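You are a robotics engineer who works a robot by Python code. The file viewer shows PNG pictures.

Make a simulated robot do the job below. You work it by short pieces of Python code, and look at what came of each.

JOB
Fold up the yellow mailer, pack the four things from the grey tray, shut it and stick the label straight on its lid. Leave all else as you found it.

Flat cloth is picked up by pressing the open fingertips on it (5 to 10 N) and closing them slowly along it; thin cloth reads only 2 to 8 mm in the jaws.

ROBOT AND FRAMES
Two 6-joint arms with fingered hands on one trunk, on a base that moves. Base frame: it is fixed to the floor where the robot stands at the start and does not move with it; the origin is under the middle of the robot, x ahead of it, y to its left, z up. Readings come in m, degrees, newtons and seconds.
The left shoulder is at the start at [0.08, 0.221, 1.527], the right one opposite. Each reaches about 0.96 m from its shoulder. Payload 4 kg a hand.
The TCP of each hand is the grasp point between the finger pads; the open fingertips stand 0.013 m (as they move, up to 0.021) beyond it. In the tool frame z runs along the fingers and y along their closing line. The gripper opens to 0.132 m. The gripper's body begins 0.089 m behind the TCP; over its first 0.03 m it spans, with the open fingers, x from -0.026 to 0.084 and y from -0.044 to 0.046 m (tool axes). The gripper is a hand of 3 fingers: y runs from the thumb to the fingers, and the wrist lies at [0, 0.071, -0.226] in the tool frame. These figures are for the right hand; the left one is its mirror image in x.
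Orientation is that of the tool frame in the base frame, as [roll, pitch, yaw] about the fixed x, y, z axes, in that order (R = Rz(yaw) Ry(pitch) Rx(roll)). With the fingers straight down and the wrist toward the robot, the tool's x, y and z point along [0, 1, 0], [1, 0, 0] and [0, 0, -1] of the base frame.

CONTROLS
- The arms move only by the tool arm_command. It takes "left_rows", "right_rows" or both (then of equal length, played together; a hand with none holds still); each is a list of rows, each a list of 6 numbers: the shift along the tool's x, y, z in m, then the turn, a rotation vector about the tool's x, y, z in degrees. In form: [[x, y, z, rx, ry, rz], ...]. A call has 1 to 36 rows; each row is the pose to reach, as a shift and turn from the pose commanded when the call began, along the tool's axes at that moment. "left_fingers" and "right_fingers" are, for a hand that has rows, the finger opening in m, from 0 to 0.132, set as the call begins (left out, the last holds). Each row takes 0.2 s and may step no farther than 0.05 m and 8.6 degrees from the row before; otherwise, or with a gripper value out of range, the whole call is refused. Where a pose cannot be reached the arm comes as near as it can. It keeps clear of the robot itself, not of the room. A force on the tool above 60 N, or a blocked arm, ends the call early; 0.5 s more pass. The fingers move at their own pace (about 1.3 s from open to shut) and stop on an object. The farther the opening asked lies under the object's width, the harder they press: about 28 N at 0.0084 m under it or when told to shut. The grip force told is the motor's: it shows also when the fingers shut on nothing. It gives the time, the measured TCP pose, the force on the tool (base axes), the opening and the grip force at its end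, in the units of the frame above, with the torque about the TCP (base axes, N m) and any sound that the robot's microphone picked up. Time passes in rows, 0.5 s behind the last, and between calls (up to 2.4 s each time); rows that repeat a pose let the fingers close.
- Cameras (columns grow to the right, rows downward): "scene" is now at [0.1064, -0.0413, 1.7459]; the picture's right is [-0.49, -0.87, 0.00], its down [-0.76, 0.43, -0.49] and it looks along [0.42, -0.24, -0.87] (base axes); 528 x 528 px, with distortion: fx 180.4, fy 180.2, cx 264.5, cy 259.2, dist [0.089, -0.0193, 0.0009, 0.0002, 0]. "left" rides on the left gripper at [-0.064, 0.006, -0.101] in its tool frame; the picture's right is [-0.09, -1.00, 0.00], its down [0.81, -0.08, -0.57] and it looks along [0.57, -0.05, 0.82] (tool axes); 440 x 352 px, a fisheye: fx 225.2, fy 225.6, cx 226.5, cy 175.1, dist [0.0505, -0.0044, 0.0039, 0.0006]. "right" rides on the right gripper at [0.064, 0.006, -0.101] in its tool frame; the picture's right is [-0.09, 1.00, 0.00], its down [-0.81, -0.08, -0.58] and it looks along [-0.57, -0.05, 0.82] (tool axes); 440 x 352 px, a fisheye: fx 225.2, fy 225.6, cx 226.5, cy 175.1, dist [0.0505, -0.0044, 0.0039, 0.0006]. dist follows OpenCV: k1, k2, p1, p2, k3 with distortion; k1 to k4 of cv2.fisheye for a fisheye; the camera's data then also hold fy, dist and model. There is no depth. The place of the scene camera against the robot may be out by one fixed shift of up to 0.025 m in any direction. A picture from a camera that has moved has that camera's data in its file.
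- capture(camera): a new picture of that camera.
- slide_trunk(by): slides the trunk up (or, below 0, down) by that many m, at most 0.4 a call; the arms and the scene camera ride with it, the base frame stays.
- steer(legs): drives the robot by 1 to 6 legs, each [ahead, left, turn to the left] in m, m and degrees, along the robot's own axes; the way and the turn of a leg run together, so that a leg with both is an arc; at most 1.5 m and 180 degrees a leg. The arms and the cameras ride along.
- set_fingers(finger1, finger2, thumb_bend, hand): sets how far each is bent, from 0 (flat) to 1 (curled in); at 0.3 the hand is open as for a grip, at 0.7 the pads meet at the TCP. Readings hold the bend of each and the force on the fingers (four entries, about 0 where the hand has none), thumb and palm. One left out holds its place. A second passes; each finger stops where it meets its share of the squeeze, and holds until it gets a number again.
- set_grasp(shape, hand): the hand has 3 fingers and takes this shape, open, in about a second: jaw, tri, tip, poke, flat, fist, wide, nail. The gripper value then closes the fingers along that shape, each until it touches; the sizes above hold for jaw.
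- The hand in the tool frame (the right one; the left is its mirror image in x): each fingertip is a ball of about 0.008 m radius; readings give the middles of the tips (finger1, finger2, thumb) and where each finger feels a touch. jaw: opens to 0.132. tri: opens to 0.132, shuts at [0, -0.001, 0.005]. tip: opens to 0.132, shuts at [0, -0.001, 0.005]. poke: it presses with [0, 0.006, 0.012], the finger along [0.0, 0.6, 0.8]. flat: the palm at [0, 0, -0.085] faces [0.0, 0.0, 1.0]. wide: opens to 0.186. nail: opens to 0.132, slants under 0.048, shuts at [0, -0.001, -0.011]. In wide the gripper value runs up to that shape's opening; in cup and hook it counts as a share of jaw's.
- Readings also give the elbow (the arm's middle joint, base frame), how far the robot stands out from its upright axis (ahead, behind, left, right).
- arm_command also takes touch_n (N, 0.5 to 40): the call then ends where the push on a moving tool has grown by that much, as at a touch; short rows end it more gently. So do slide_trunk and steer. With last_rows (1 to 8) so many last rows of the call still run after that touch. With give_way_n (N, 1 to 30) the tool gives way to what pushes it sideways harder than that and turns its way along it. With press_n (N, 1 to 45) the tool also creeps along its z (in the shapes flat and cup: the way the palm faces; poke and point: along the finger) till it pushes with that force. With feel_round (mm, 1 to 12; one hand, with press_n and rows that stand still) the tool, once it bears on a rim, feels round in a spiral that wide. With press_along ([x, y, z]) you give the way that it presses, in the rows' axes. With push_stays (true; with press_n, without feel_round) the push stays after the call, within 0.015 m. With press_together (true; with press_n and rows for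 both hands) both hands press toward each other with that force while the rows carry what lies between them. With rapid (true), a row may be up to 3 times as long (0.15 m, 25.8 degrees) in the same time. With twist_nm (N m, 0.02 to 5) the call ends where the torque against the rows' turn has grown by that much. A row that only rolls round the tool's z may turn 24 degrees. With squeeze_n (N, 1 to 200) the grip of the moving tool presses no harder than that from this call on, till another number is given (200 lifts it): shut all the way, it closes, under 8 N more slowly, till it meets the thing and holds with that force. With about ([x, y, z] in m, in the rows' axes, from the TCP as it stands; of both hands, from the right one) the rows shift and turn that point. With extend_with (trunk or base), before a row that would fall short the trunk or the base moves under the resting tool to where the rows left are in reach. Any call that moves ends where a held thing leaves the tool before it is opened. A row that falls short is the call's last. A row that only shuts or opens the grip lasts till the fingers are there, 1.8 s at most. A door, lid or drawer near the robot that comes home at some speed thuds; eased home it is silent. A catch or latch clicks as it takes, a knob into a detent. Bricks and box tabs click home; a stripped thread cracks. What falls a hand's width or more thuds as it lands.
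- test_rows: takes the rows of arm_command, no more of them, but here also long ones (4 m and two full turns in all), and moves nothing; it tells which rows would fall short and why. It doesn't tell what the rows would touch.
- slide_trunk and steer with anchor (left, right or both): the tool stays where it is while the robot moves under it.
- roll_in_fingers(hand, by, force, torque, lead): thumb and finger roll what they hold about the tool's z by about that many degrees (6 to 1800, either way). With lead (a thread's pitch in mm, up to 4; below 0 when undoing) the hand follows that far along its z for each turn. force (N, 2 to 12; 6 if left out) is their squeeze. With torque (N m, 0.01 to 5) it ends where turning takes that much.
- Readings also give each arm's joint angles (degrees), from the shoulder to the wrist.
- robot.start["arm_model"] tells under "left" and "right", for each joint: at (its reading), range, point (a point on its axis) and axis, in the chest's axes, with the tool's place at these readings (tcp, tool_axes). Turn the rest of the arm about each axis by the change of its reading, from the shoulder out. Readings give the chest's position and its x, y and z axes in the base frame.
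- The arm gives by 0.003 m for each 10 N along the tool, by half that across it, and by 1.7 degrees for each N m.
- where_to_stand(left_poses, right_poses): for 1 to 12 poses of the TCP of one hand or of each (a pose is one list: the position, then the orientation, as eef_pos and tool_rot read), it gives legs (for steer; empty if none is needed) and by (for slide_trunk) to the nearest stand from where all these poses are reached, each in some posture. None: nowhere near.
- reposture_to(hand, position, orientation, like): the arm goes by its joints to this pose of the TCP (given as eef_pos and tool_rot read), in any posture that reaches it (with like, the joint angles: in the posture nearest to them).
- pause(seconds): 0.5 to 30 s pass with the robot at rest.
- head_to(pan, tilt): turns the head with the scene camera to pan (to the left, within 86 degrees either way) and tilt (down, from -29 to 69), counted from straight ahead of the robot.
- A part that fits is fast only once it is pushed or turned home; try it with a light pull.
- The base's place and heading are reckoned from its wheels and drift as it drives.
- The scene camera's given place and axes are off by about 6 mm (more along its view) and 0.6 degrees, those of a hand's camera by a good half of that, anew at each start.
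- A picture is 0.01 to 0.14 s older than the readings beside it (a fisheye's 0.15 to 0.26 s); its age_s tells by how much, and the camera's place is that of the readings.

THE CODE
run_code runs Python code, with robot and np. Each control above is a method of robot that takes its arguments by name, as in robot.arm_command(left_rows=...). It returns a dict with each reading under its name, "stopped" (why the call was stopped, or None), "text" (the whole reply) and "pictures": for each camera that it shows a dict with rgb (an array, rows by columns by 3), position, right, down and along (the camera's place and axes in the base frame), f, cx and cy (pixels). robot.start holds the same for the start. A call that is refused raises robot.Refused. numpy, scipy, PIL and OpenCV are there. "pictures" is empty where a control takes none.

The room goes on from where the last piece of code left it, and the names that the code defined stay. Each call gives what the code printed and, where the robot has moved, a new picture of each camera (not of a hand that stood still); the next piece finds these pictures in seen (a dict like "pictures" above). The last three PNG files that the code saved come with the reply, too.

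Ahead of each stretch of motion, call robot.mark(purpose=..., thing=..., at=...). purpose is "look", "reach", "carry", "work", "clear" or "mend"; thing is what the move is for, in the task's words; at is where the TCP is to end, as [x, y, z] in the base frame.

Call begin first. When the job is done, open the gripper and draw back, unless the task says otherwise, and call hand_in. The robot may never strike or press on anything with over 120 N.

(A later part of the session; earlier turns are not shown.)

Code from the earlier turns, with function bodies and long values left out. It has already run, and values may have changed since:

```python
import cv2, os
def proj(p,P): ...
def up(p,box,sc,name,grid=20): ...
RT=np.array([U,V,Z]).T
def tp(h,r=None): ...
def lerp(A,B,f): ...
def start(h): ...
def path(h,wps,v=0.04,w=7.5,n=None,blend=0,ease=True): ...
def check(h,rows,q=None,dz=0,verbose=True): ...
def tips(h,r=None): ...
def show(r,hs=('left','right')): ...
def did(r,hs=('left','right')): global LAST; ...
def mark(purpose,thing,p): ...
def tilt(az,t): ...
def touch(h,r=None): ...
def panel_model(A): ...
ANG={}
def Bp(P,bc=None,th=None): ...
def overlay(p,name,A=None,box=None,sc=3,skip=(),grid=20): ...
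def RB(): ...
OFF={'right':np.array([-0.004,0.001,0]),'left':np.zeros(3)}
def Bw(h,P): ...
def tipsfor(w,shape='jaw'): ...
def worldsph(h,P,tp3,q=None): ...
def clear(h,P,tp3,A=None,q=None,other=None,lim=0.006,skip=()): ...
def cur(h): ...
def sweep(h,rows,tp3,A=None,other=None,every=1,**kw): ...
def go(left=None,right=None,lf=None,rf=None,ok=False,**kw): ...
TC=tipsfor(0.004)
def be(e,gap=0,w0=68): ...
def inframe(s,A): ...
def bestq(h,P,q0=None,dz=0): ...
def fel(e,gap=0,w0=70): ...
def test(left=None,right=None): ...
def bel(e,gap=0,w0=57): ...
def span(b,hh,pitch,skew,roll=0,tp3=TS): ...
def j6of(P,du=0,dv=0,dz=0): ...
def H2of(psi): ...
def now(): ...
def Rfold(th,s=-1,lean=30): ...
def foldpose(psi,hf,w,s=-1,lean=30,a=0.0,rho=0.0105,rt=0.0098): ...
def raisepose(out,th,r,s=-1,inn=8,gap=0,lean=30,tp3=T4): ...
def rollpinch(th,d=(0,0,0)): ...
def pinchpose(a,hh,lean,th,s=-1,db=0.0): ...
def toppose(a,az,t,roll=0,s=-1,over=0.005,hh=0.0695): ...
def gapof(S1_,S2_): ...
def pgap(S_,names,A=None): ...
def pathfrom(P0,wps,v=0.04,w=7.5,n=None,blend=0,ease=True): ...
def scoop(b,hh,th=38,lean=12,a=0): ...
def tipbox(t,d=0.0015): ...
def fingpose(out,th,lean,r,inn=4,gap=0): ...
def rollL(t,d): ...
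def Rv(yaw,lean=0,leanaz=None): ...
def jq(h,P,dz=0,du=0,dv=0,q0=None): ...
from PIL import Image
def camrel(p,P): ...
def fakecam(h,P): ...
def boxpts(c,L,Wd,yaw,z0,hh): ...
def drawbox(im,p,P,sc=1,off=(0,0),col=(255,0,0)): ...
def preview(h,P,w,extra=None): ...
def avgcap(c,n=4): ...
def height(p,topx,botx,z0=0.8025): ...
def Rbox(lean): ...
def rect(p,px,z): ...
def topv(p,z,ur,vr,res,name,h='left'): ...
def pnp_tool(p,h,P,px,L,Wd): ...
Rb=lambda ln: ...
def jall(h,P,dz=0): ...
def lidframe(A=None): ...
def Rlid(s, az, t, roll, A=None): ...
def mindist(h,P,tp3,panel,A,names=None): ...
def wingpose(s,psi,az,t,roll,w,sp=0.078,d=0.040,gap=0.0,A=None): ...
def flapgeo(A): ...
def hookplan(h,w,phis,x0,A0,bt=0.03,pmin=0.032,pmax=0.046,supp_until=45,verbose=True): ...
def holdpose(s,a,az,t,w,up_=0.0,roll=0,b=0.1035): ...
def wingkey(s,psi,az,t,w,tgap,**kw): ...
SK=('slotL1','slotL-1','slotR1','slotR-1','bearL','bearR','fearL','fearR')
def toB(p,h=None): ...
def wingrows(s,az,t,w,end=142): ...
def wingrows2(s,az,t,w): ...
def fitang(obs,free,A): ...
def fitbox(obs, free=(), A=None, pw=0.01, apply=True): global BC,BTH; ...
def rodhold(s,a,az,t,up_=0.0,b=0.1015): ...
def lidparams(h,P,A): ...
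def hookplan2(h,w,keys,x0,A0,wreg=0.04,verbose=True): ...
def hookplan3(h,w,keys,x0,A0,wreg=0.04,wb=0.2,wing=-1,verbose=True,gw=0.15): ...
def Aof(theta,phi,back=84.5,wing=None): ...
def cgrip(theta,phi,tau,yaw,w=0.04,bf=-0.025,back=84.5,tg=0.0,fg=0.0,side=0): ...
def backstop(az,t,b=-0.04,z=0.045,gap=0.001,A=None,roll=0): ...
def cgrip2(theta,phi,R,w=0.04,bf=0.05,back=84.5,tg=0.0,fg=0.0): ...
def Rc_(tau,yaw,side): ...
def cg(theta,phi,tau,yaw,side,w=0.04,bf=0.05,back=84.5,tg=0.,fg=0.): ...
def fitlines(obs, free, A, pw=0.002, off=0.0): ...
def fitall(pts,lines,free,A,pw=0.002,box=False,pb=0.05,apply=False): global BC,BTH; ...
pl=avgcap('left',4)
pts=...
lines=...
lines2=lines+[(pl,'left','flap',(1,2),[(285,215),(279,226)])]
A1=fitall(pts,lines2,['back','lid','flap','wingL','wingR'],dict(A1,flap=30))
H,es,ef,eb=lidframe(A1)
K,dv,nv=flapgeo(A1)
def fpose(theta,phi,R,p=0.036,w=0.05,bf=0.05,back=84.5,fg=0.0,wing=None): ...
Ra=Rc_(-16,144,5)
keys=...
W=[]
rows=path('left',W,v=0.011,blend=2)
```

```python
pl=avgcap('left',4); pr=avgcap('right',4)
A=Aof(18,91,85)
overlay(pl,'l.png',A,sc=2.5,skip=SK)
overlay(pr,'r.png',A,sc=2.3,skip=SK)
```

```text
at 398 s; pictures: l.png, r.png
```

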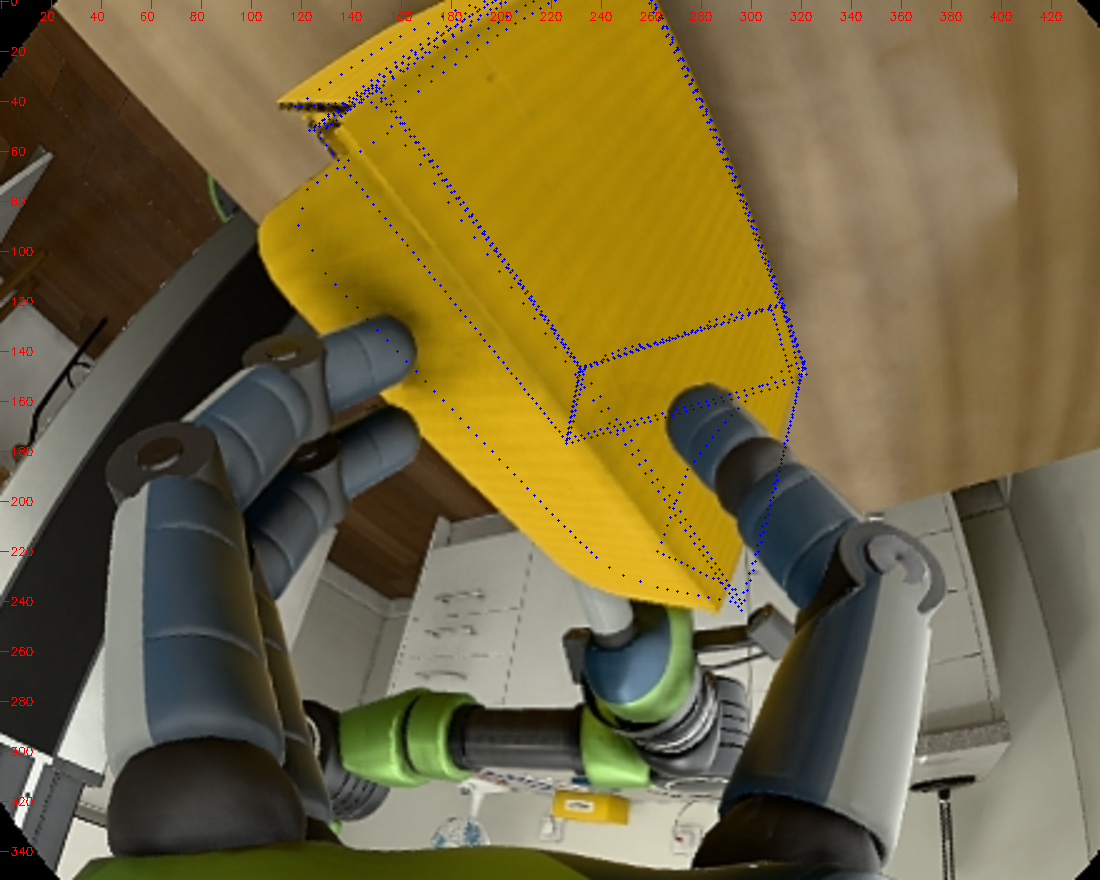

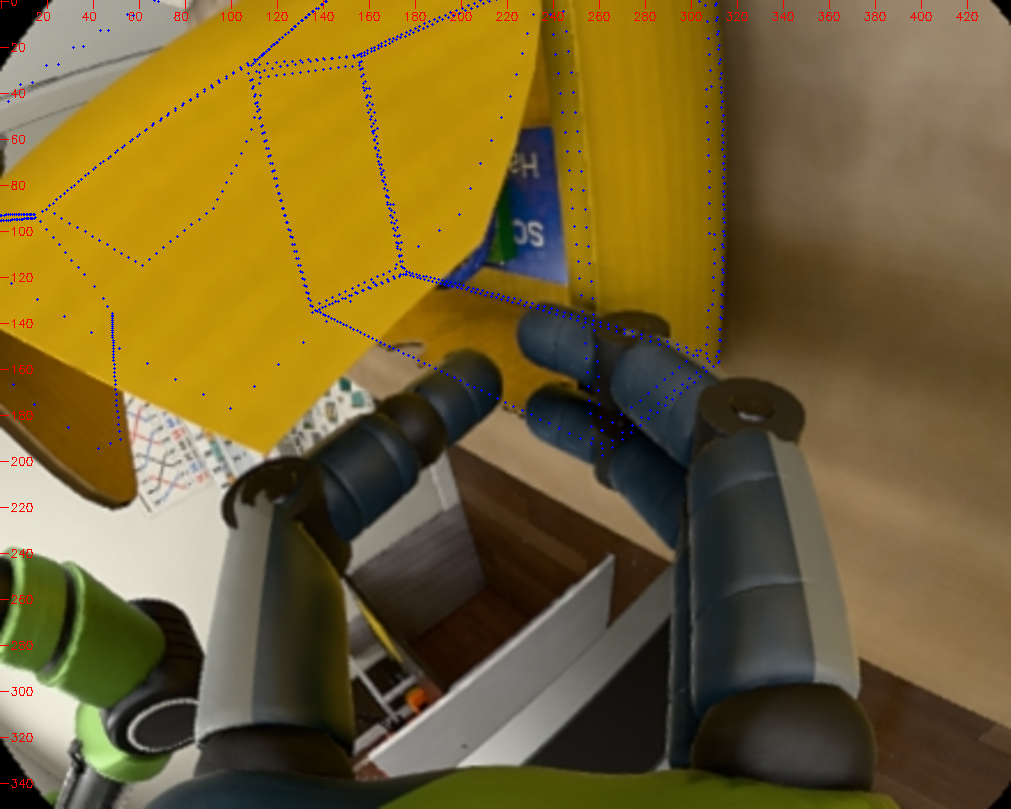

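```python
pts=[(pr,'right','wingR',6,(115,197)),(pr,'right','wingR',5,(208,107)),(pl,'left','wingL',6,(111,41))]
lines=[(pl,'left','flap',(0,1),[(146,64),(178,104),(224,164),(260,208)]),(pl,'left','flap',(4,5),[(118,121),(180,184),(210,214)]),(pr,'right','flap',(1,2),[(53,175),(56,200)]),(pl,'left','lid',(0,1),[(272,23),(295,74),(311,115)])]
A1=fitall(pts,lines,['back','lid','flap','wingL','wingR'],Aof(22,82,85))
H,es,ef,eb=lidframe(A1); K,dv,nv=flapgeo(A1)
print('K',K.round(4),'tips (p,n,b)',((tips('left')-K-OFF['left'])@np.array([dv,nv,eb]).T).round(4))
print('tips (es,ef)',((tips('left')-K-OFF['left'])@np.array([es,ef]).T).round(4))
print('touch',((np.array(touch('left')[0][0])-K-OFF['left'])@np.array([dv,nv,eb]).T).round(4))
overlay(pl,'l.png',A1,sc=2.5,skip=SK); overlay(pr,'r.png',A1,sc=2.3,skip=SK)
ANG.update(A1)
print(start('left')[0], tp('left')[0])
```

```text
{'back': 87.8, 'lid': 24.4, 'flap': 92.7, 'wingL': 69.2, 'wingR': 74.6} theta 22.2 box [] res [6.6, -4.6, -0.2, -2.2, -1.1, 0.6, -0.7, -0.9, 0.1, -1.2, -13.7, -11.9, -11.6, -22.4, -3.7, -3.1, -2.9, -2.9]
K [0.7264 0.1401 0.9823] tips (p,n,b) [[ 0.0182  0.0142  0.0592]
 [ 0.0267  0.0257  0.0406]
 [-0.0283 -0.011   0.0076]]
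tips (es,ef) [[ 0.0134  0.0189]
 [ 0.0244  0.0279]
 [-0.0097 -0.0288]]
touch [0.0218 0.0055 0.0616]
[0.7291 0.1694 0.9914] [0.7295 0.1696 0.9933]
at 398 s; pictures: l.png, r.png
```

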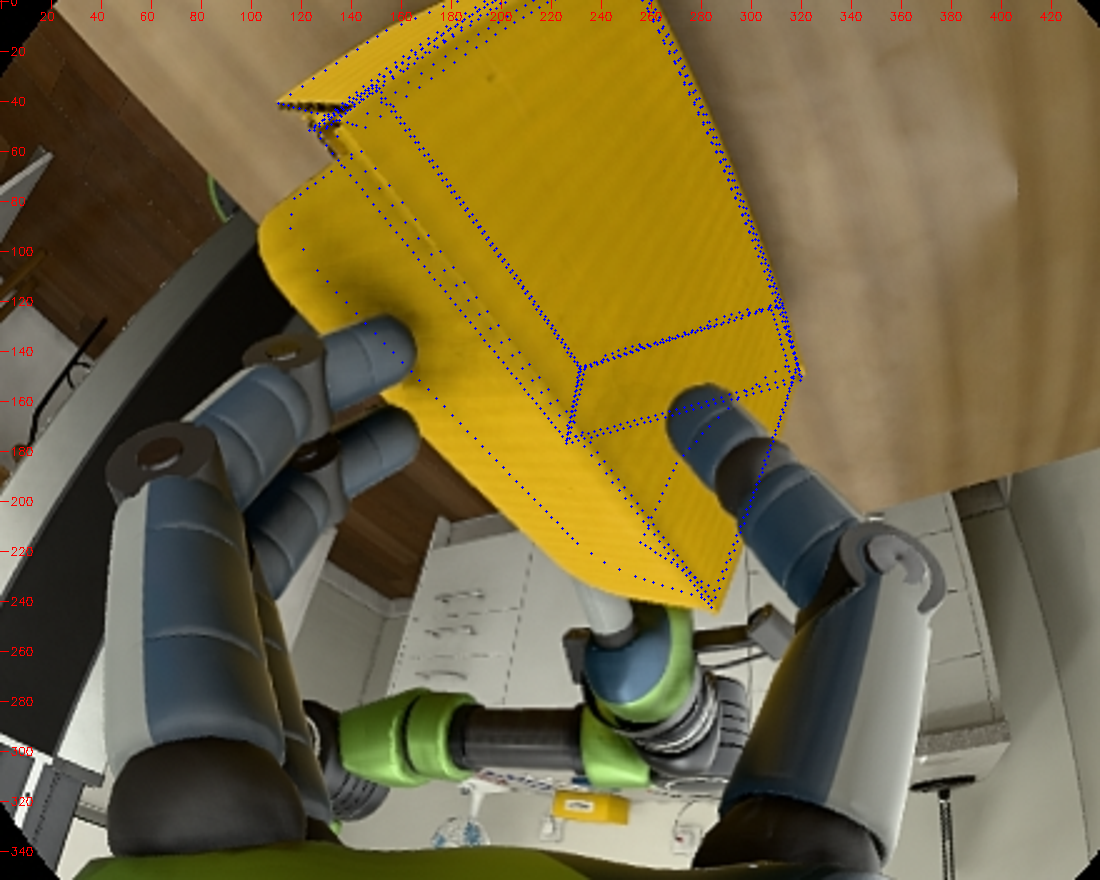

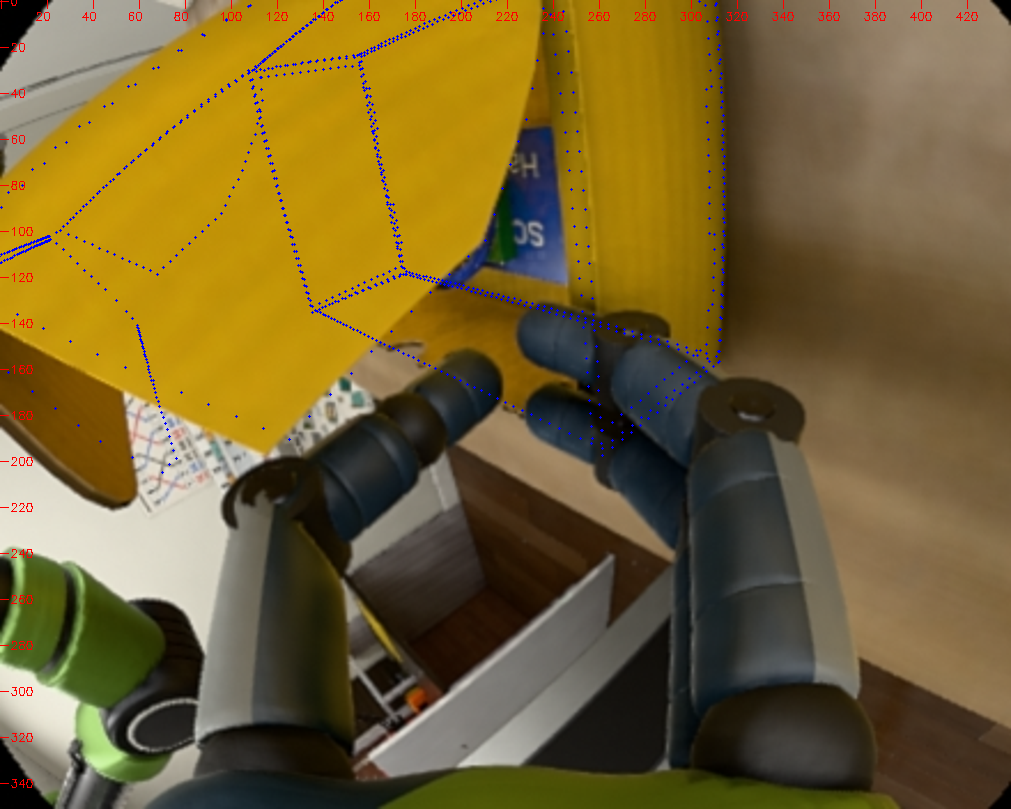

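```python
lines=[(pl,'left','flap',(0,1),[(146,64),(178,104),(224,164),(260,208)]),(pl,'left','flap',(4,5),[(118,121),(180,184),(210,214)]),(pr,'right','flap',(4,5),[(20,203),(30,211)]),(pl,'left','lid',(0,1),[(272,23),(295,74),(311,115)])]
A1=fitall(pts,lines,['back','lid','flap','wingL','wingR'],Aof(22,82,85))
H,es,ef,eb=lidframe(A1); K,dv,nv=flapgeo(A1)
print('K',K.round(4),'tips (p,n,b)',((tips('left')-K-OFF['left'])@np.array([dv,nv,eb]).T).round(4))
print('tips (es,ef)',((tips('left')-K-OFF['left'])@np.array([es,ef]).T).round(4))
print('touch',((np.array(touch('left')[0][0])-K-OFF['left'])@np.array([dv,nv,eb]).T).round(4))
overlay(pl,'l.png',A1,sc=2.5,skip=SK); overlay(pr,'r.png',A1,sc=2.3,skip=SK)
ANG.update(A1)
```

```text
{'back': 88.4, 'lid': 21.0, 'flap': 74.9, 'wingL': 69.7, 'wingR': 68.7} theta 19.4 box [] res [-6.7, -2.8, -0.6, -4.5, -1.3, 0.7, 5.5, 4.8, 4.8, 2.6, 11.5, 8.8, 6.3, -15.9, -5.8, -3.9, -3.7, -3.6]
K [0.7315 0.1398 0.9845] tips (p,n,b) [[ 0.0274  0.0051  0.0592]
 [ 0.0394  0.0128  0.0406]
 [-0.025  -0.0022  0.0076]]
tips (es,ef) [[ 0.012   0.0251]
 [ 0.0226  0.0347]
 [-0.0087 -0.0236]]
touch [ 0.0277 -0.0043  0.0616]
at 398 s; pictures: l.png, r.png
```

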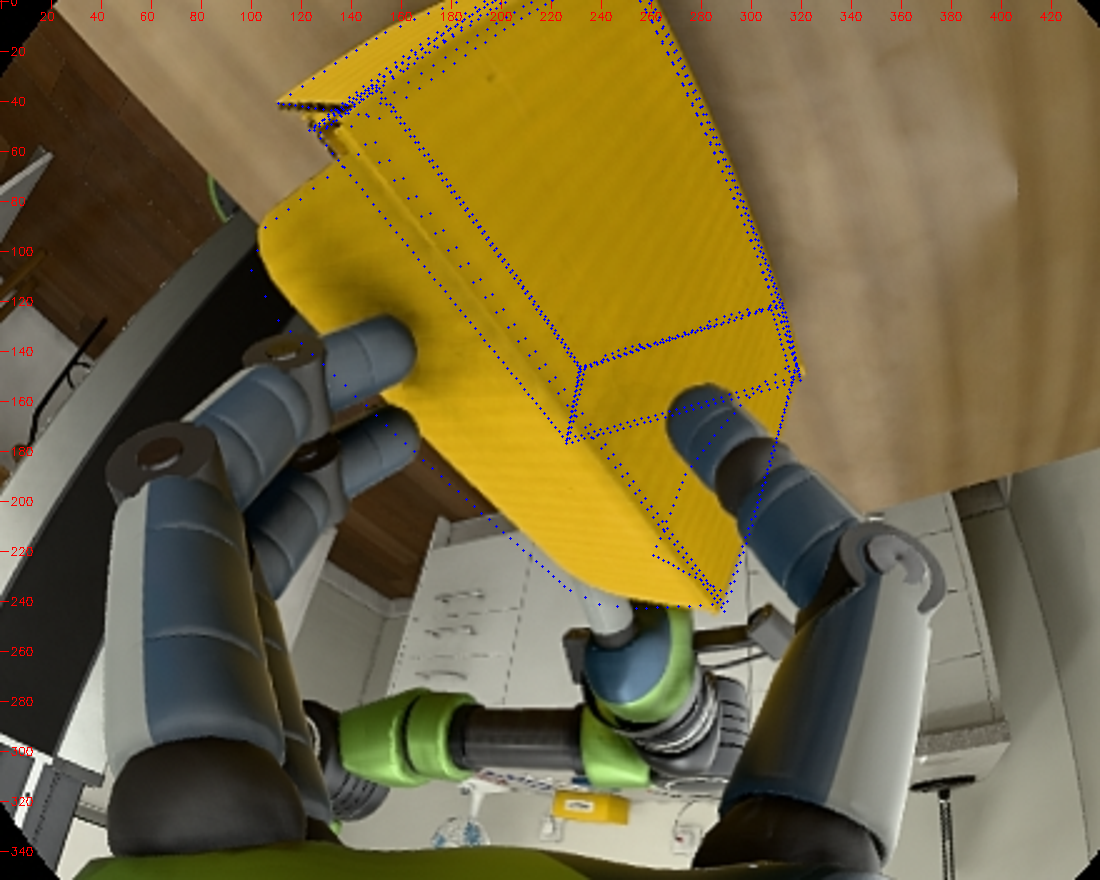

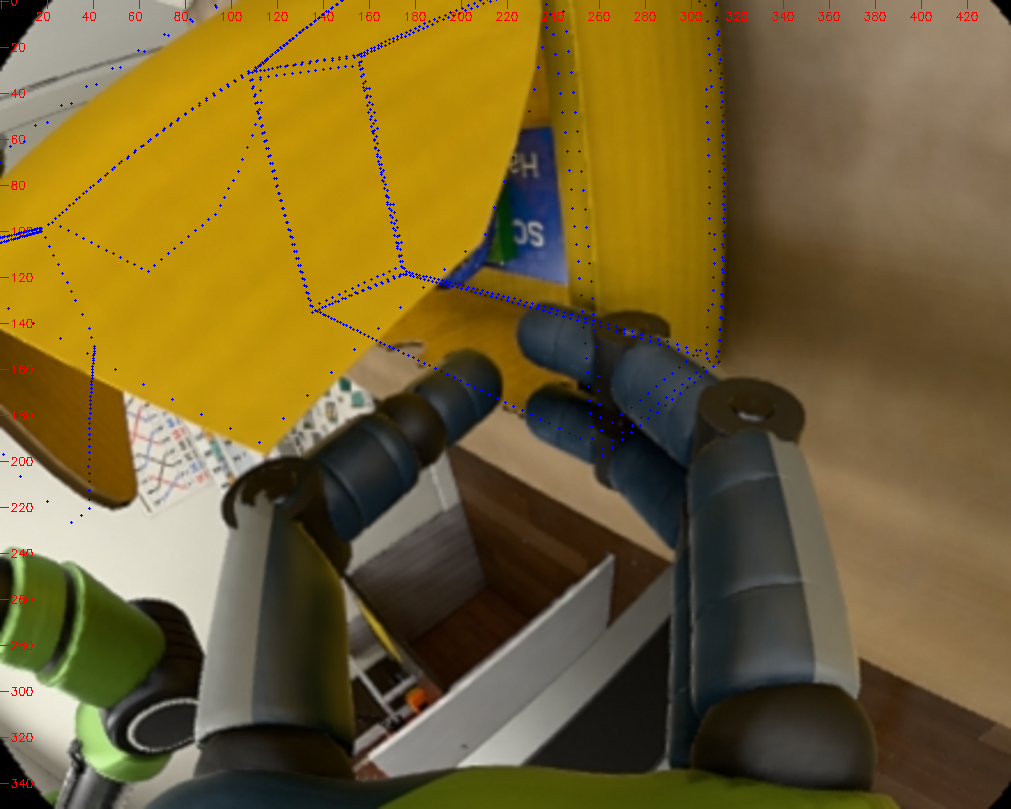

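```python
lines=[(pl,'left','flap',(0,1),[(146,64),(178,104),(224,164),(260,208)]),(pl,'left','flap',(4,5),[(118,121),(180,184),(210,214)]),(pr,'right','flap',(4,5),[(53.5,175),(57,200)]),(pl,'left','lid',(0,1),[(272,23),(295,74),(311,115)])]
A1=fitall(pts,lines,['back','lid','flap','wingL','wingR'],Aof(22,82,85))
H,es,ef,eb=lidframe(A1); K,dv,nv=flapgeo(A1)
print('K',K.round(4),'tips (p,n,b)',((tips('left')-K-OFF['left'])@np.array([dv,nv,eb]).T).round(4))
print('tips (es,ef)',((tips('left')-K-OFF['left'])@np.array([es,ef]).T).round(4))
print('touch',((np.array(touch('left')[0][0])-K-OFF['left'])@np.array([dv,nv,eb]).T).round(4))
overlay(pl,'l.png',A1,sc=2.5,skip=SK)
ANG.update(A1)
```

```text
{'back': 88.4, 'lid': 22.9, 'flap': 83.5, 'wingL': 69.3, 'wingR': 72.4} theta 21.3 box [] res [2.9, -2.6, 0.1, -1.8, -1.7, 0.9, 0.4, 0.1, 1.0, -0.5, -0.3, -0.9, -2.1, 1.2, 1.5, -3.8, -3.6, -3.5]
K [0.7276 0.14   0.983 ] tips (p,n,b) [[ 0.0218  0.0104  0.0592]
 [ 0.0322  0.0202  0.0406]
 [-0.0284 -0.0063  0.0076]]
tips (es,ef) [[ 0.0128  0.0205]
 [ 0.0237  0.0297]
 [-0.0095 -0.0275]]
touch [0.0238 0.0012 0.0616]
at 398 s; pictures: l.png
```

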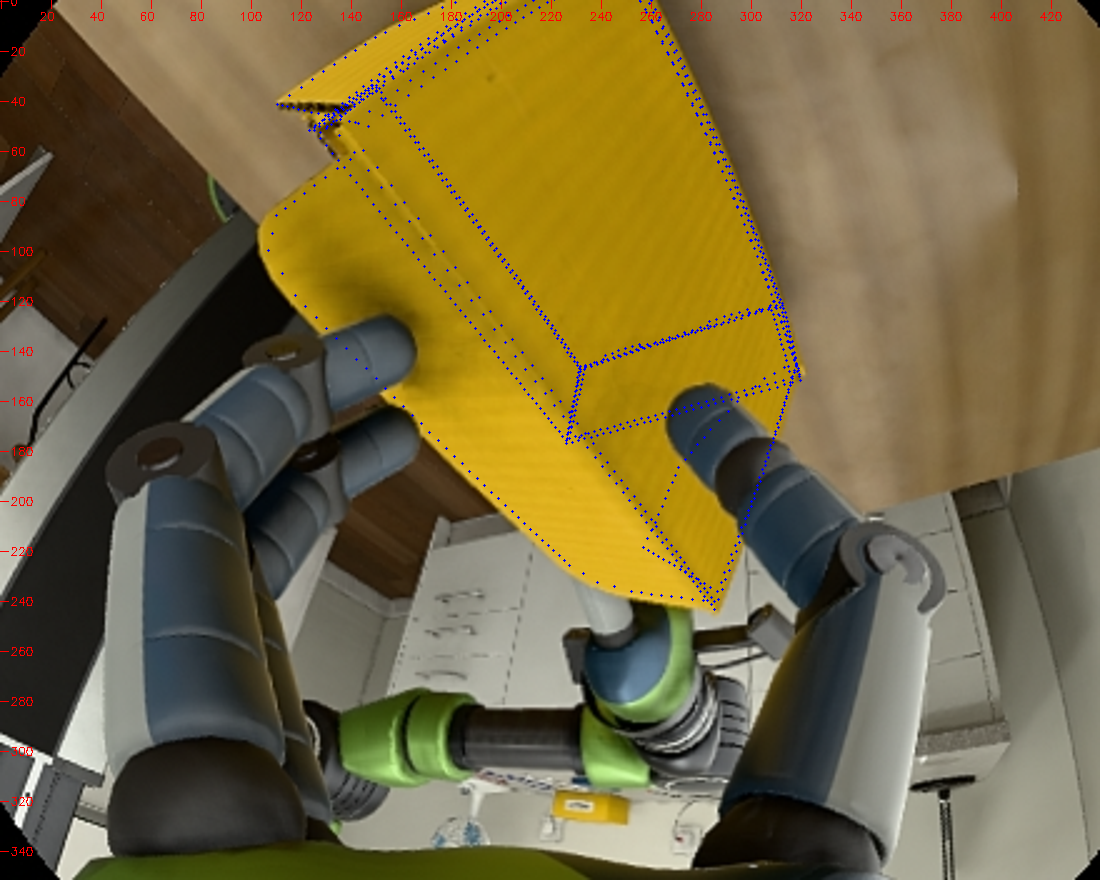

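```python
r=did(robot.pause(seconds=1.0),['left','right'])
print([l for l in r['text'].split('\n') if 'force' in l.lower() or 'torque' in l.lower()][:8])
print(touch('left'))
ps=avgcap('scene',4)
up(ps,(230,225,330,305),10,'s.png')
```

```text
t 399.4 stopped: None
  left p [0.7293 0.1694 0.9931] z [-0.25 -0.14 -0.96] y [-0.78  0.62  0.11] F [ 0.4 -0.1  7.1] w 0.0553 ff [6.0, 0.0, 0.1, 0.0, 0.0, 0.0] q [-12.  28.  89.  24. -89. 168.]
     tips [[0.7062, 0.2006, 0.9883], [0.6933, 0.1823, 0.9957], [0.7568, 0.1458, 0.9854]]
  right p [0.6596 0.0473 0.8846] z [ 0.09  0.73 -0.68] y [-0.07 -0.68 -0.73] F [-1.3 -0.8 25.3] w 0.0047 ff [8.9, 15.6, 0.0, 0.1, 0.0, 0.0] q [ 11.  10.  76.  87. -96.  86.]
     tips [[0.6719, 0.0425, 0.8747], [0.648, 0.0454, 0.8731], [0.6603, 0.0582, 0.89]]
['left_wrist_force: [0.4, -0.2, 7.1]', 'left_mean force: [0.72, 0.06, 6.86]', 'left_ft_torque: [0.25, 0.05, -0.02]', 'left_finger_force: 0.1', 'left_finger forces: [6.0, 0.0, 0.1, 0.0, 0.0, 0.0]', 'right_wrist_force: [-1.5, -0.3, 25.3]', 'right_mean force: [-1.42, 0.08, 24.57]', 'right_ft_torque: [-0.13, 0.19, 0.0]']
[([0.7058, 0.2023, 0.9782], [-0.0157, 0.0369, 0.0156]), None, None]
at 399 s; pictures: scene, s.png
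```

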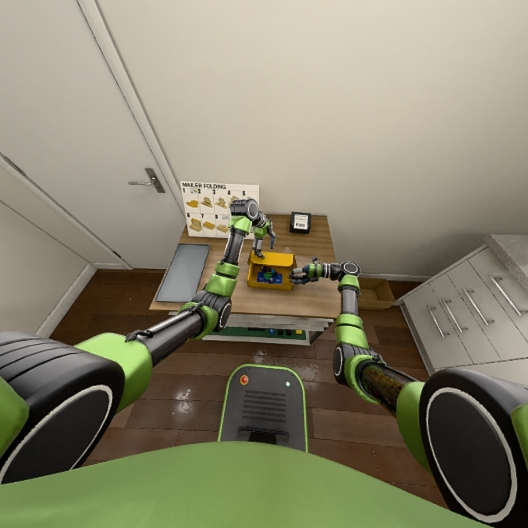

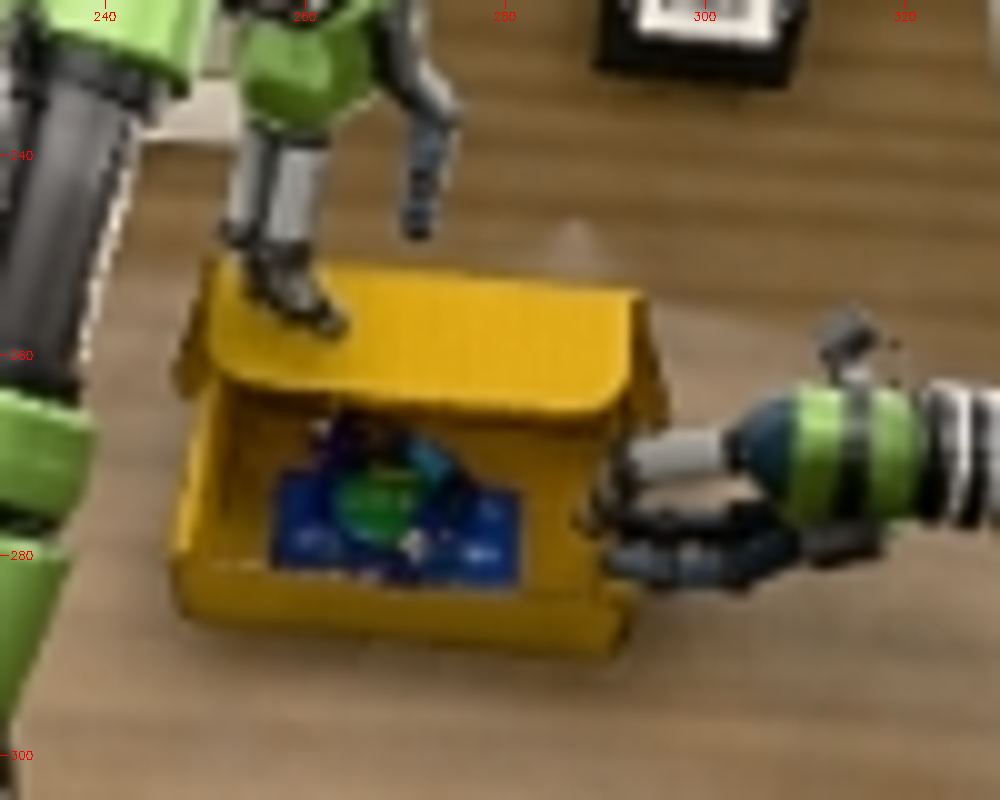

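```python
Pv=(Bw('right',[0.055,-0.150,0.085]),RB()@tilt(90,35))
print(Pv[0],jq('right',Pv),clear('right',Pv,TC,ANG,jq('right',Pv),other=cur('left'),skip=SK,lim=0.015))
fc=fakecam('right',Pv)
for pt in ([0.06,-0.1,0.065],[0.04,-0.1,0.065],[0.0,-0.1,0.065],[0.07,-0.1,0.0]): print(pt,proj(fc,Bw('right',pt)[None]@RT.T).round())
print(fc['position']@RT)
```

```text
[ 0.7513 -0.0115  0.8885] [ 12.  29.  55.  74. -99.  82.] {}
[0.06, -0.1, 0.065] [[180. 132.]]
[0.04, -0.1, 0.065] [[185. 156.]]
[0.0, -0.1, 0.065] [[195. 196.]]
[0.07, -0.1, 0.0] [[230.  93.]]
[ 0.8134 -0.0808  0.9662]
at 399 s; pictures: none, as the robot has not moved
```

```python
p,R=tp('right')
Pv=(Bw('right',[0.05,-0.145,0.078]),RB()@tilt(90,33))
P1=(p+RB()@np.array([-0.002,-0.008,0.008]),R)
P2=(p+RB()@np.array([0.01,-0.055,0.010]),lerp((p,R),Pv,0.3)[1])
rows=pathfrom(P1,[P2,Pv],v=0.022,blend=8)
sweep('right',[P1]+rows,TC,ANG,other=cur('left'),skip=SK,lim=0.008)
mark('clear','side wall of the mailer',P1[0])
r=go(right=[lerp((p,R),P1,0.5),P1],ok=True)
mark('reach','back of the mailer',Pv[0])
r=go(right=path('right',[P2,Pv],v=0.022,blend=8))
show(r,['left'])
```

```text
right rows 8 err 0.0000 margin 13 jump 5 q end [ 11.  28.  58.  72. -98.  83.]
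    0 {'f1m-outR': 7, 'f1t-outR': 6, 'f2m-outR': 6, 'f2t-outR': 5, 'f1t-inR': 7, 'f2m-inR': 8, 'f2t-inR': 6}
t 400.5 stopped: None
  > right joints allow a turn about the tool's z of: [80.0, -30.0]
  right p [0.6565 0.0393 0.8916] z [ 0.08  0.73 -0.68] y [-0.08 -0.67 -0.73] F [0.6 1.1 5.5] w 0.0068 ff [0.0, 5.0, 0.0, 0.0, 0.0, 0.1] q [ 12.  10.  78.  87. -97.  87.]
     tips [[0.6674, 0.0318, 0.8739], [0.6432, 0.034, 0.8714], [0.6572, 0.0502, 0.8971]]
t 403.3 stopped: None
  > right joints allow a turn about the tool's z of: [80.0, -30.0]
  right p [ 0.7456 -0.0052  0.8785] z [ 0.03  0.55 -0.84] y [-0.04 -0.84 -0.55] F [0.3 0.4 0. ] w 0.0046 ff [0.0, 0.0, 0.0, 0.0, 0.0, 0.0] q [ 11.  28.  58.  72. -98.  83.]
     tips [[0.7576, -0.0109, 0.8681], [0.7324, -0.0102, 0.8689], [0.7457, 0.0067, 0.8811]]
t 403.3 stopped: None
  > right joints allow a turn about the tool's z of: [80.0, -30.0]
  left p [0.7305 0.1693 0.9918] z [-0.25 -0.14 -0.96] y [-0.78  0.62  0.11] F [-1.5 -0.1  6.4] w 0.0559 ff [6.0, 0.0, 0.0, 0.0, 0.0, 0.1] q [-12.  28.  90.  24. -90. 168.]
     tips [[0.7089, 0.2003, 0.9881], [0.6945, 0.182, 0.9945], [0.7581, 0.1457, 0.984]]
at 403 s; pictures: scene, right
```

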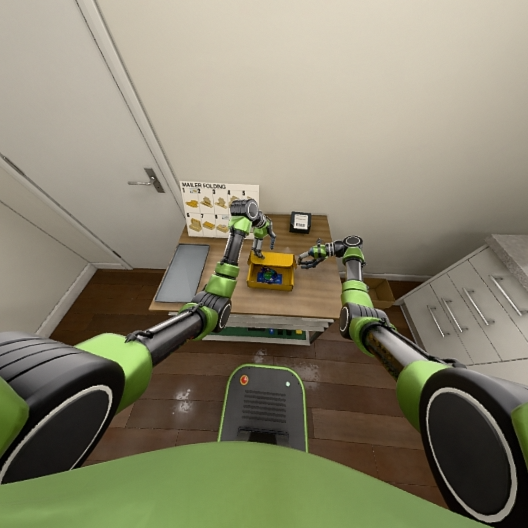

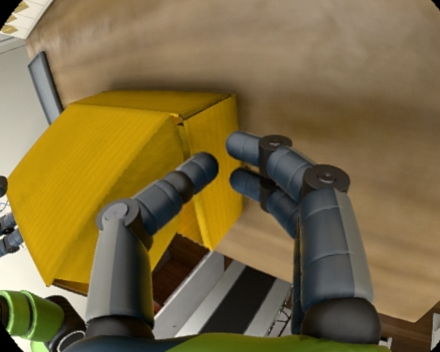

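```python
pl=avgcap('left',4); pr=avgcap('right',6)
overlay(pr,'r.png',ANG,sc=2.5,skip=SK)
up(pr,(120,60,260,200),7,'r2.png')
overlay(pl,'l.png',ANG,sc=2.2,skip=SK)
```

```text
at 403 s; pictures: r.png, r2.png, l.png
```

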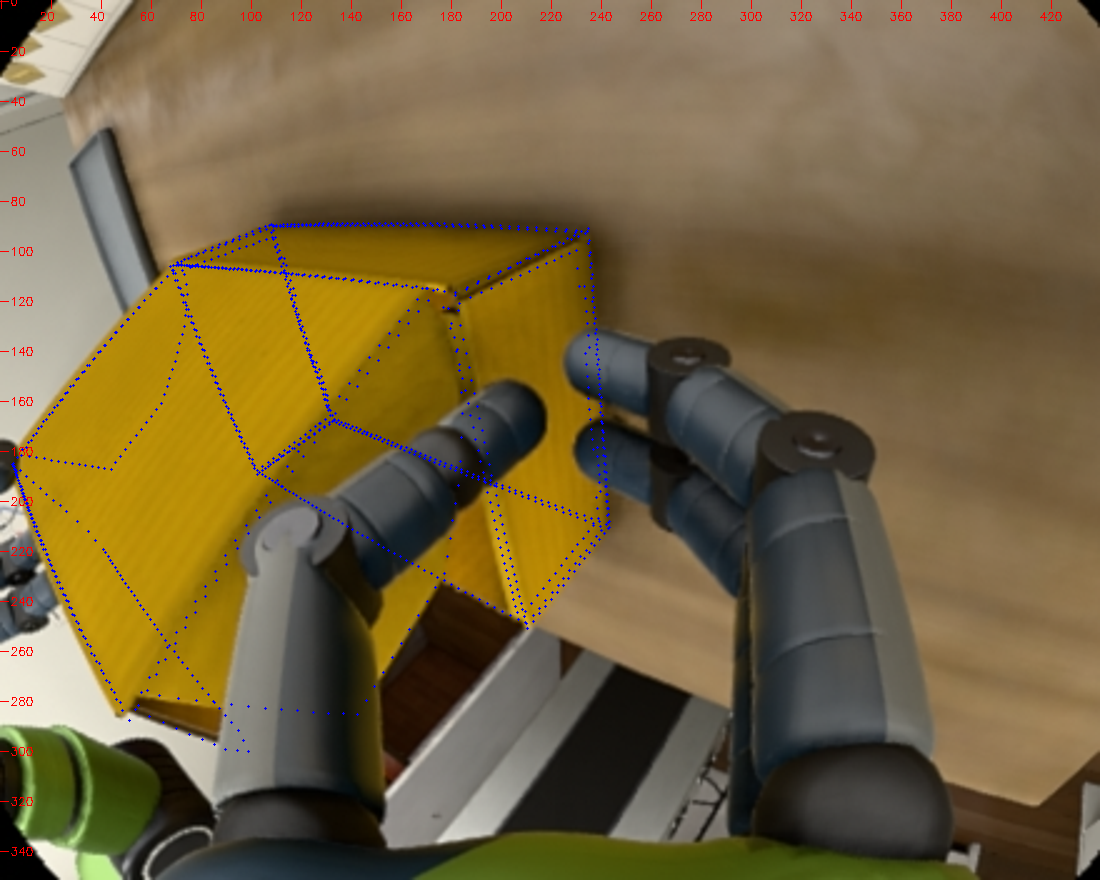

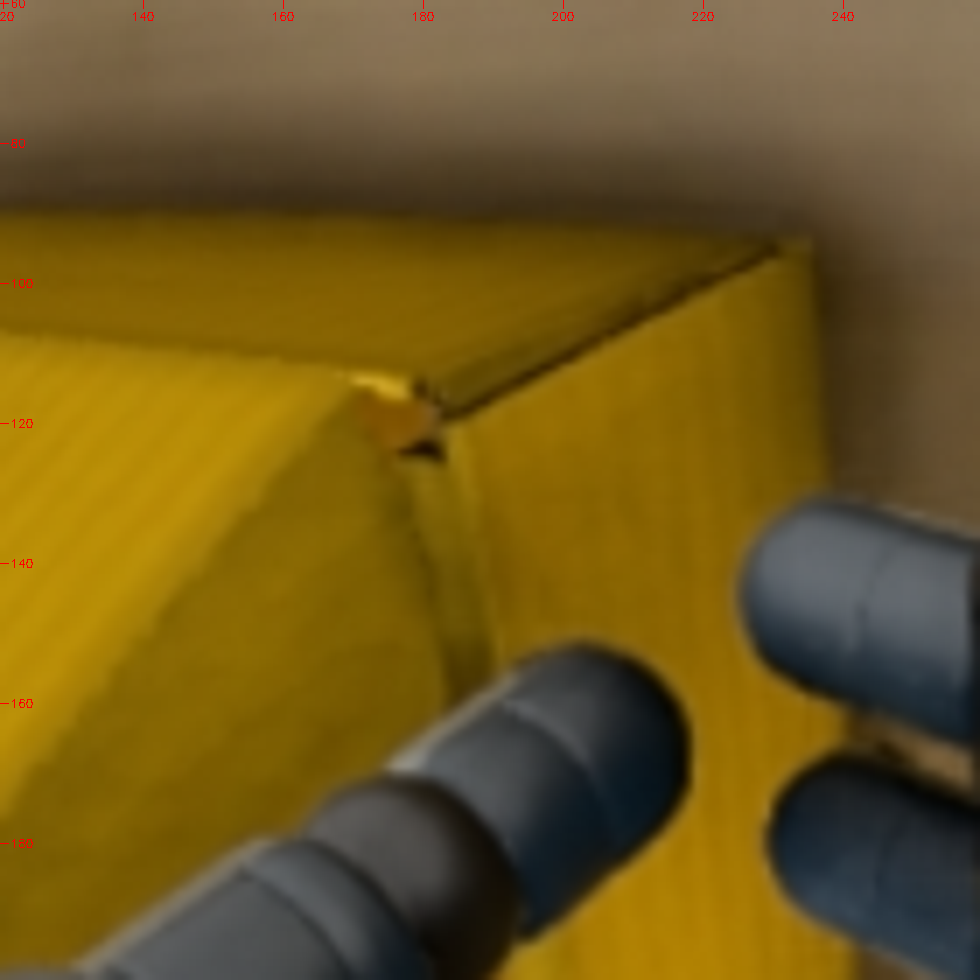

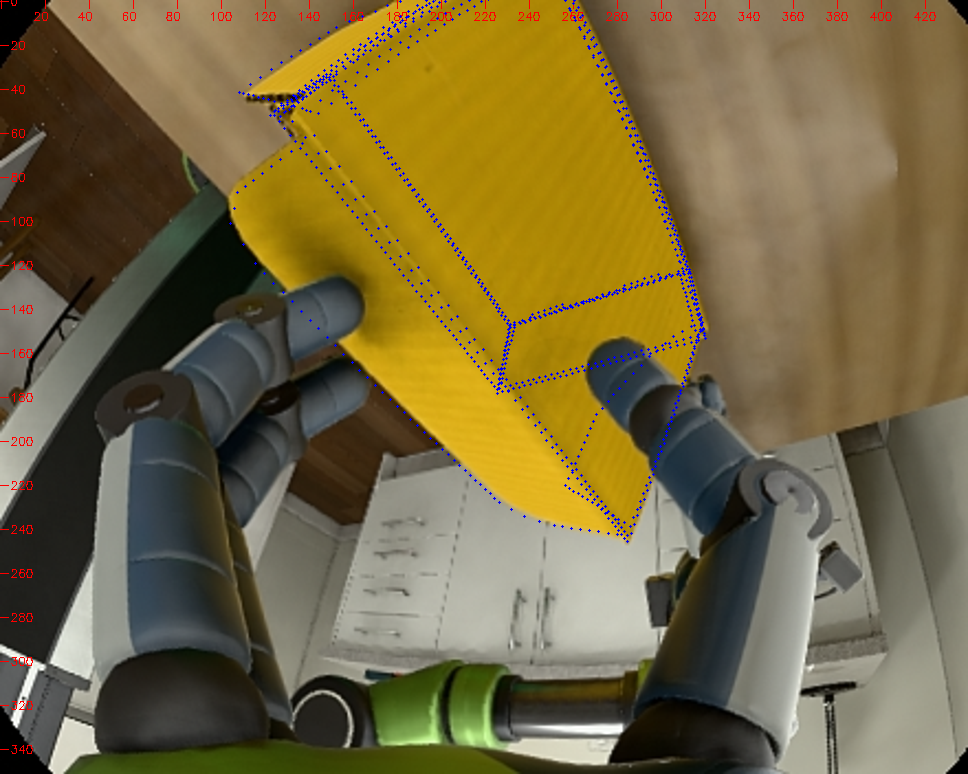

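```python
box=(160,105,220,260); sc=6
im=up(pr,box,sc,'r2.png',grid=10)
g=im.astype(float); g=np.clip((g-g.mean())*2.2+120,0,255).astype(np.uint8)
im2=g.copy()
for b_,col in ((-0.0997,(255,0,0)),(-0.1083,(0,255,0))):
    for e in proj(pr,(Bp(np.linspace([0.064,b_,0.064],[-0.064,b_,0.064],40))+OFF['right'])@RT.T):
        cv2.circle(im2,(int((e[0]-box[0]+.5)*sc),int((e[1]-box[1]+.5)*sc)),1,col,-1)
M=panel_model(ANG)['wingR']
for a,b in zip(M[:6],M[1:7]):
    for e in proj(pr,(Bp(np.linspace(a,b,6))+OFF['right'])@RT.T): cv2.circle(im2,(int((e[0]-box[0]+.5)*sc),int((e[1]-box[1]+.5)*sc)),2,(0,0,255),-1)
Image.fromarray(np.hstack([g,im2])).save('r2.png')
print(M.round(4))
r=did(robot.pause(seconds=0.6),['left']); print([l for l in r['text'].split('\n') if 'mean force' in l.lower()])
```

```text
[[ 0.0686 -0.0948  0.063 ]
 [ 0.0623 -0.0969  0.0606]
 [ 0.0508 -0.1003  0.0614]
 [ 0.0349 -0.1042  0.0681]
 [ 0.0184 -0.1078  0.0789]
 [-0.0003 -0.1114  0.0952]
 [-0.017  -0.1114  0.1381]
 [ 0.0237 -0.0952  0.1743]]
t 403.9 stopped: None
  left p [0.7305 0.1693 0.9917] z [-0.25 -0.14 -0.96] y [-0.78  0.62  0.11] F [-1.8  0.5  5.4] w 0.0562 ff [5.4, 0.1, 0.0, 0.0, 0.0, 0.0] q [-12.  28.  90.  24. -90. 168.]
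     tips [[0.7088, 0.2004, 0.988], [0.6945, 0.1821, 0.9944], [0.7581, 0.1458, 0.9839]]
['left_mean force: [-1.22, 0.94, 5.88]', 'right_mean force: [-0.06, 0.11, -0.02]']
at 404 s; pictures: scene, r2.png
```

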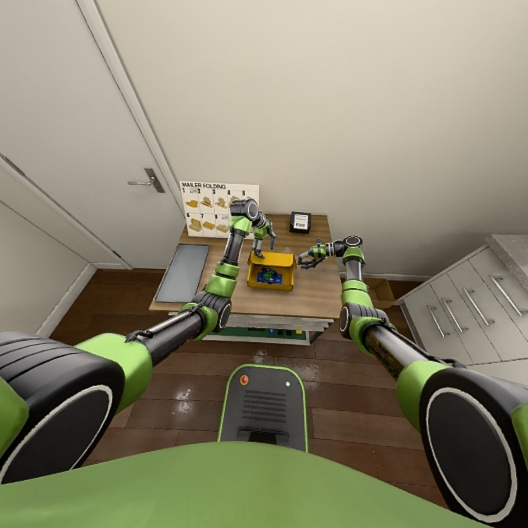

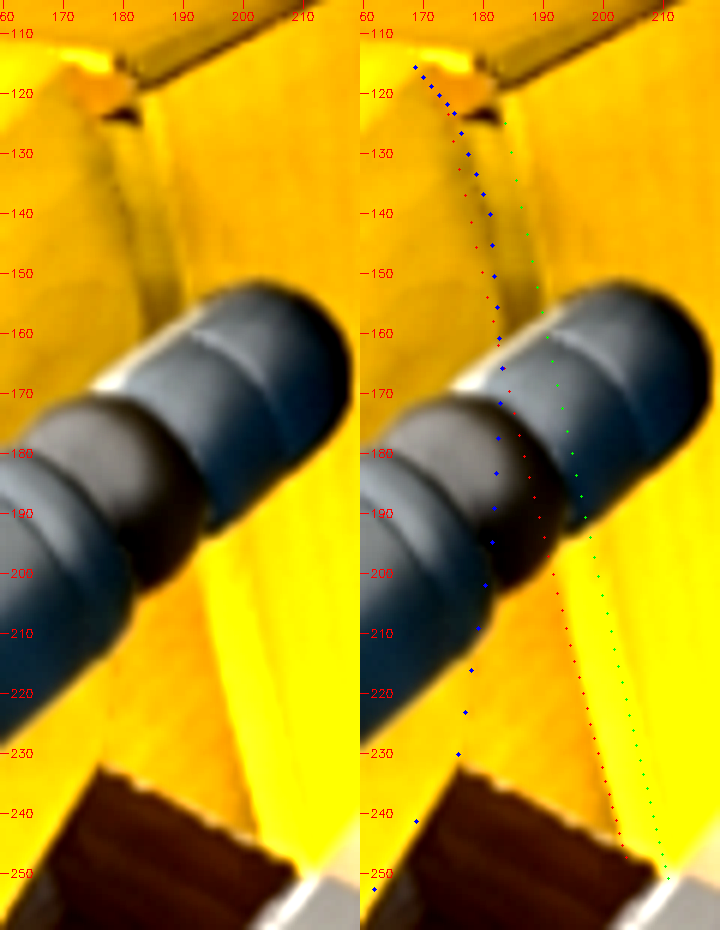

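```python
oth=cur('left')
def hd(h,P,tp3,q,other):
    n,c,r=worldsph(h,P,tp3,q); n2,c2,r2=other; D=np.linalg.norm(c[:,None]-c2,axis=-1)-r[:,None]-r2; i,j=np.unravel_index(D.argmin(),D.shape); return round(D[i,j],3),n[i],n2[j]
for az in (75,90,105):
  for t in (22,30,38,46):
    for b in (0.0,0.02,0.035):
        P=backstop(az,t,b=b,z=0.05,A=ANG); q=jq('right',P)
        if q is None: continue
        print(az,t,b,P[0].round(3),q,hd('right',P,TC,q,oth),mindist('right',P,TC,'back',ANG),mindist('right',P,TC,'lid',ANG))
```

```text
75 22 0.0 [0.804 0.143 0.862] [ -9.  30.  58.  61. -67. 100.] (np.float64(0.004), 'palm', 'thm') (np.float64(0.0008233002912875428), 'f2m') (np.float64(0.0009217850364065226), 'f2m')
75 22 0.02 [0.805 0.163 0.862] [-11.  30.  56.  60. -65. 100.] (np.float64(-0.008), 'wrist', 'thm') (np.float64(0.0008233002912875064), 'f2m') (np.float64(0.0009217850364064844), 'f2m')
75 22 0.035 [0.806 0.178 0.862] [-12.  31.  55.  60. -63. 101.] (np.float64(-0.018), 'wrist', 'thm') (np.float64(0.0008233002912875289), 'f2m') (np.float64(0.0009217850364065052), 'f2m')
75 30 0.0 [0.806 0.142 0.863] [ -6.  29.  55.  71. -67.  92.] (np.float64(0.017), 'palm', 'thm') (np.float64(0.0010547793816254498), 'f2m') (np.float64(0.0009188206115098134), 'f2m')
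75 30 0.02 [0.808 0.162 0.863] [ -8.  29.  54.  71. -65.  92.] (np.float64(0.003), 'palm', 'thm') (np.float64(0.0010547793816254169), 'f2m') (np.float64(0.0009188206115097752), 'f2m')
75 30 0.035 [0.808 0.177 0.863] [-10.  30.  53.  71. -63.  93.] (np.float64(-0.003), 'wrist', 'thm') (np.float64(0.0010547793816254377), 'f2m') (np.float64(0.0009188206115097978), 'f2m')
75 38 0.0 [0.81  0.14  0.864] [ -4.  29.  50.  81. -68.  83.] (np.float64(0.032), 'palm', 'thm') (np.float64(0.0007937303289657371), 'f2m') (np.float64(0.0008912397067385597), 'f2m')
75 38 0.02 [0.811 0.16  0.864] [ -6.  30.  49.  82. -66.  83.] (np.float64(0.017), 'palm', 'thm') (np.float64(0.0007937303289657024), 'f2m') (np.float64(0.0008912397067385215), 'f2m')
75 38 0.035 [0.811 0.175 0.864] [ -8.  30.  48.  82. -64.  83.] (np.float64(0.007), 'palm', 'thm') (np.float64(0.000793730328965725), 'f2m') (np.float64(0.000554552577407123), 'wrist')
75 46 0.0 [0.812 0.139 0.864] [ -2.  31.  43.  91. -71.  74.] (np.float64(0.046), 'palm', 'thm') (np.float64(0.0007887511849919142), 'f2p') (np.float64(0.0007554451162762818), 'f2p')
75 46 0.02 [0.813 0.159 0.864] [ -4.  31.  42.  92. -69.  73.] (np.float64(0.03), 'palm', 'thm') (np.float64(0.0007887511849918761), 'f2p') (np.float64(0.0007554451162762401), 'f2p')
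75 46 0.035 [0.817 0.174 0.864] [ -6.  33.  39.  93. -68.  72.] (np.float64(0.022), 'palm', 'thm') (np.float64(0.003780497038630538), 'f2p') (np.float64(0.0008414442236860953), 'wrist')
90 22 0.0 [0.796 0.144 0.862] [ -8.  36.  46.  63. -78.  88.] (np.float64(0.004), 'palm', 'thm') (np.float64(0.0009359410057056307), 'f2m') (np.float64(0.0008824742296140973), 'f2m')
90 22 0.02 [0.797 0.164 0.862] [-10.  37.  44.  63. -76.  88.] (np.float64(-0.005), 'palm', 'thm') (np.float64(0.0009359410057055925), 'f2m') (np.float64(0.0008824742296140557), 'f2m')
90 22 0.035 [0.798 0.179 0.862] [-11.  38.  43.  63. -75.  88.] (np.float64(-0.014), 'wrist', 'thm') (np.float64(0.0009359410057056168), 'f2m') (np.float64(0.0008824742296140782), 'f2m')
90 30 0.0 [0.796 0.143 0.863] [ -5.  37.  41.  72. -80.  81.] (np.float64(0.019), 'palm', 'thm') (np.float64(0.0009333112735792376), 'f2m') (np.float64(0.0008419730051909991), 'f2m')
90 30 0.02 [0.797 0.163 0.863] [ -7.  38.  40.  72. -78.  81.] (np.float64(0.005), 'palm', 'thm') (np.float64(0.0009333112735791995), 'f2m') (np.float64(0.0008419730051909575), 'f2m')
90 30 0.035 [0.798 0.178 0.863] [ -9.  39.  38.  72. -76.  81.] (np.float64(-0.002), 'palm', 'thm') (np.float64(0.0009333112735792238), 'f2m') (np.float64(0.00084197300519098), 'f2m')
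90 38 0.0 [0.796 0.141 0.864] [ -3.  40.  32.  80. -82.  73.] (np.float64(0.033), 'palm', 'thm') (np.float64(0.0009382624834024481), 'f2m') (np.float64(0.0008419293486932385), 'f2m')
90 38 0.02 [0.797 0.161 0.864] [ -5.  41.  30.  81. -80.  72.] (np.float64(0.018), 'palm', 'thm') (np.float64(0.0009382624834024099), 'f2m') (np.float64(0.0008419293486931986), 'f2m')
90 38 0.035 [0.798 0.176 0.864] [ -7.  41.  29.  81. -79.  72.] (np.float64(0.009), 'palm', 'thm') (np.float64(0.0009382624834024342), 'f2m') (np.float64(0.0008419293486932212), 'f2m')
105 22 0.0 [0.792 0.144 0.862] [ -8.  51.  18.  62. -85.  69.] (np.float64(0.006), 'palm', 'thm') (np.float64(0.0009738478302576154), 'f2t') (np.float64(0.004432987969158446), 'f2m')
at 404 s; pictures: none, as the robot has not moved
```

```python
def ori(th): 
    return (float(np.interp(th,[18,33,50,62,66,71],[-14,-8,3,11,13,15])),float(np.interp(th,[18,33,50,62],[144,142,140,138])),float(np.interp(th,[18,33,50,62],[9,15,20,25])))
def ck(th,ph,back=86,fg=-0.002,w=0.05): return cg(th,ph,*ori(th),w,0.05,back,0,fg)
W=[ck(20,88)[0],ck(24,90)[0],ck(28,91)[0]]
for P in W: print(P[0].round(4))
rows=path('left',W,v=0.007); print(len(rows)); check('left',rows)
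mark('work','mailer lid',W[-1][0])
r=go(left=rows,lf=0.05); print(touch('left'))
```

```text
[0.7206 0.1719 0.9872]
[0.7133 0.1723 0.9819]
[0.706  0.1727 0.9767]
6
left rows 6 err 0.0000 margin 4 jump 2 q end [-11.  20.  97.  29. -85. 166.]
t 405.7 stopped: None
  > left joints allow a turn about the tool's z of: [70.0, 0.0]
  left p [0.7057 0.1717 0.9784] z [-0.17 -0.22 -0.96] y [-0.77  0.64 -0.01] F [ 1.3 -0.7  6.3] w 0.0519 ff [3.7, 0.0, 0.0, 0.0, 2.8, 0.1] q [-11.  20.  98.  29. -85. 165.]
     tips [[0.6844, 0.2009, 0.9689], [0.6718, 0.1823, 0.9767], [0.7318, 0.149, 0.9745]]
[([0.6847, 0.2027, 0.9591], [-0.0155, 0.036, 0.0154]), None, ([0.7258, 0.1487, 0.971], [0.0027, -0.0301, 0.0087])]
at 406 s; pictures: scene, left
```

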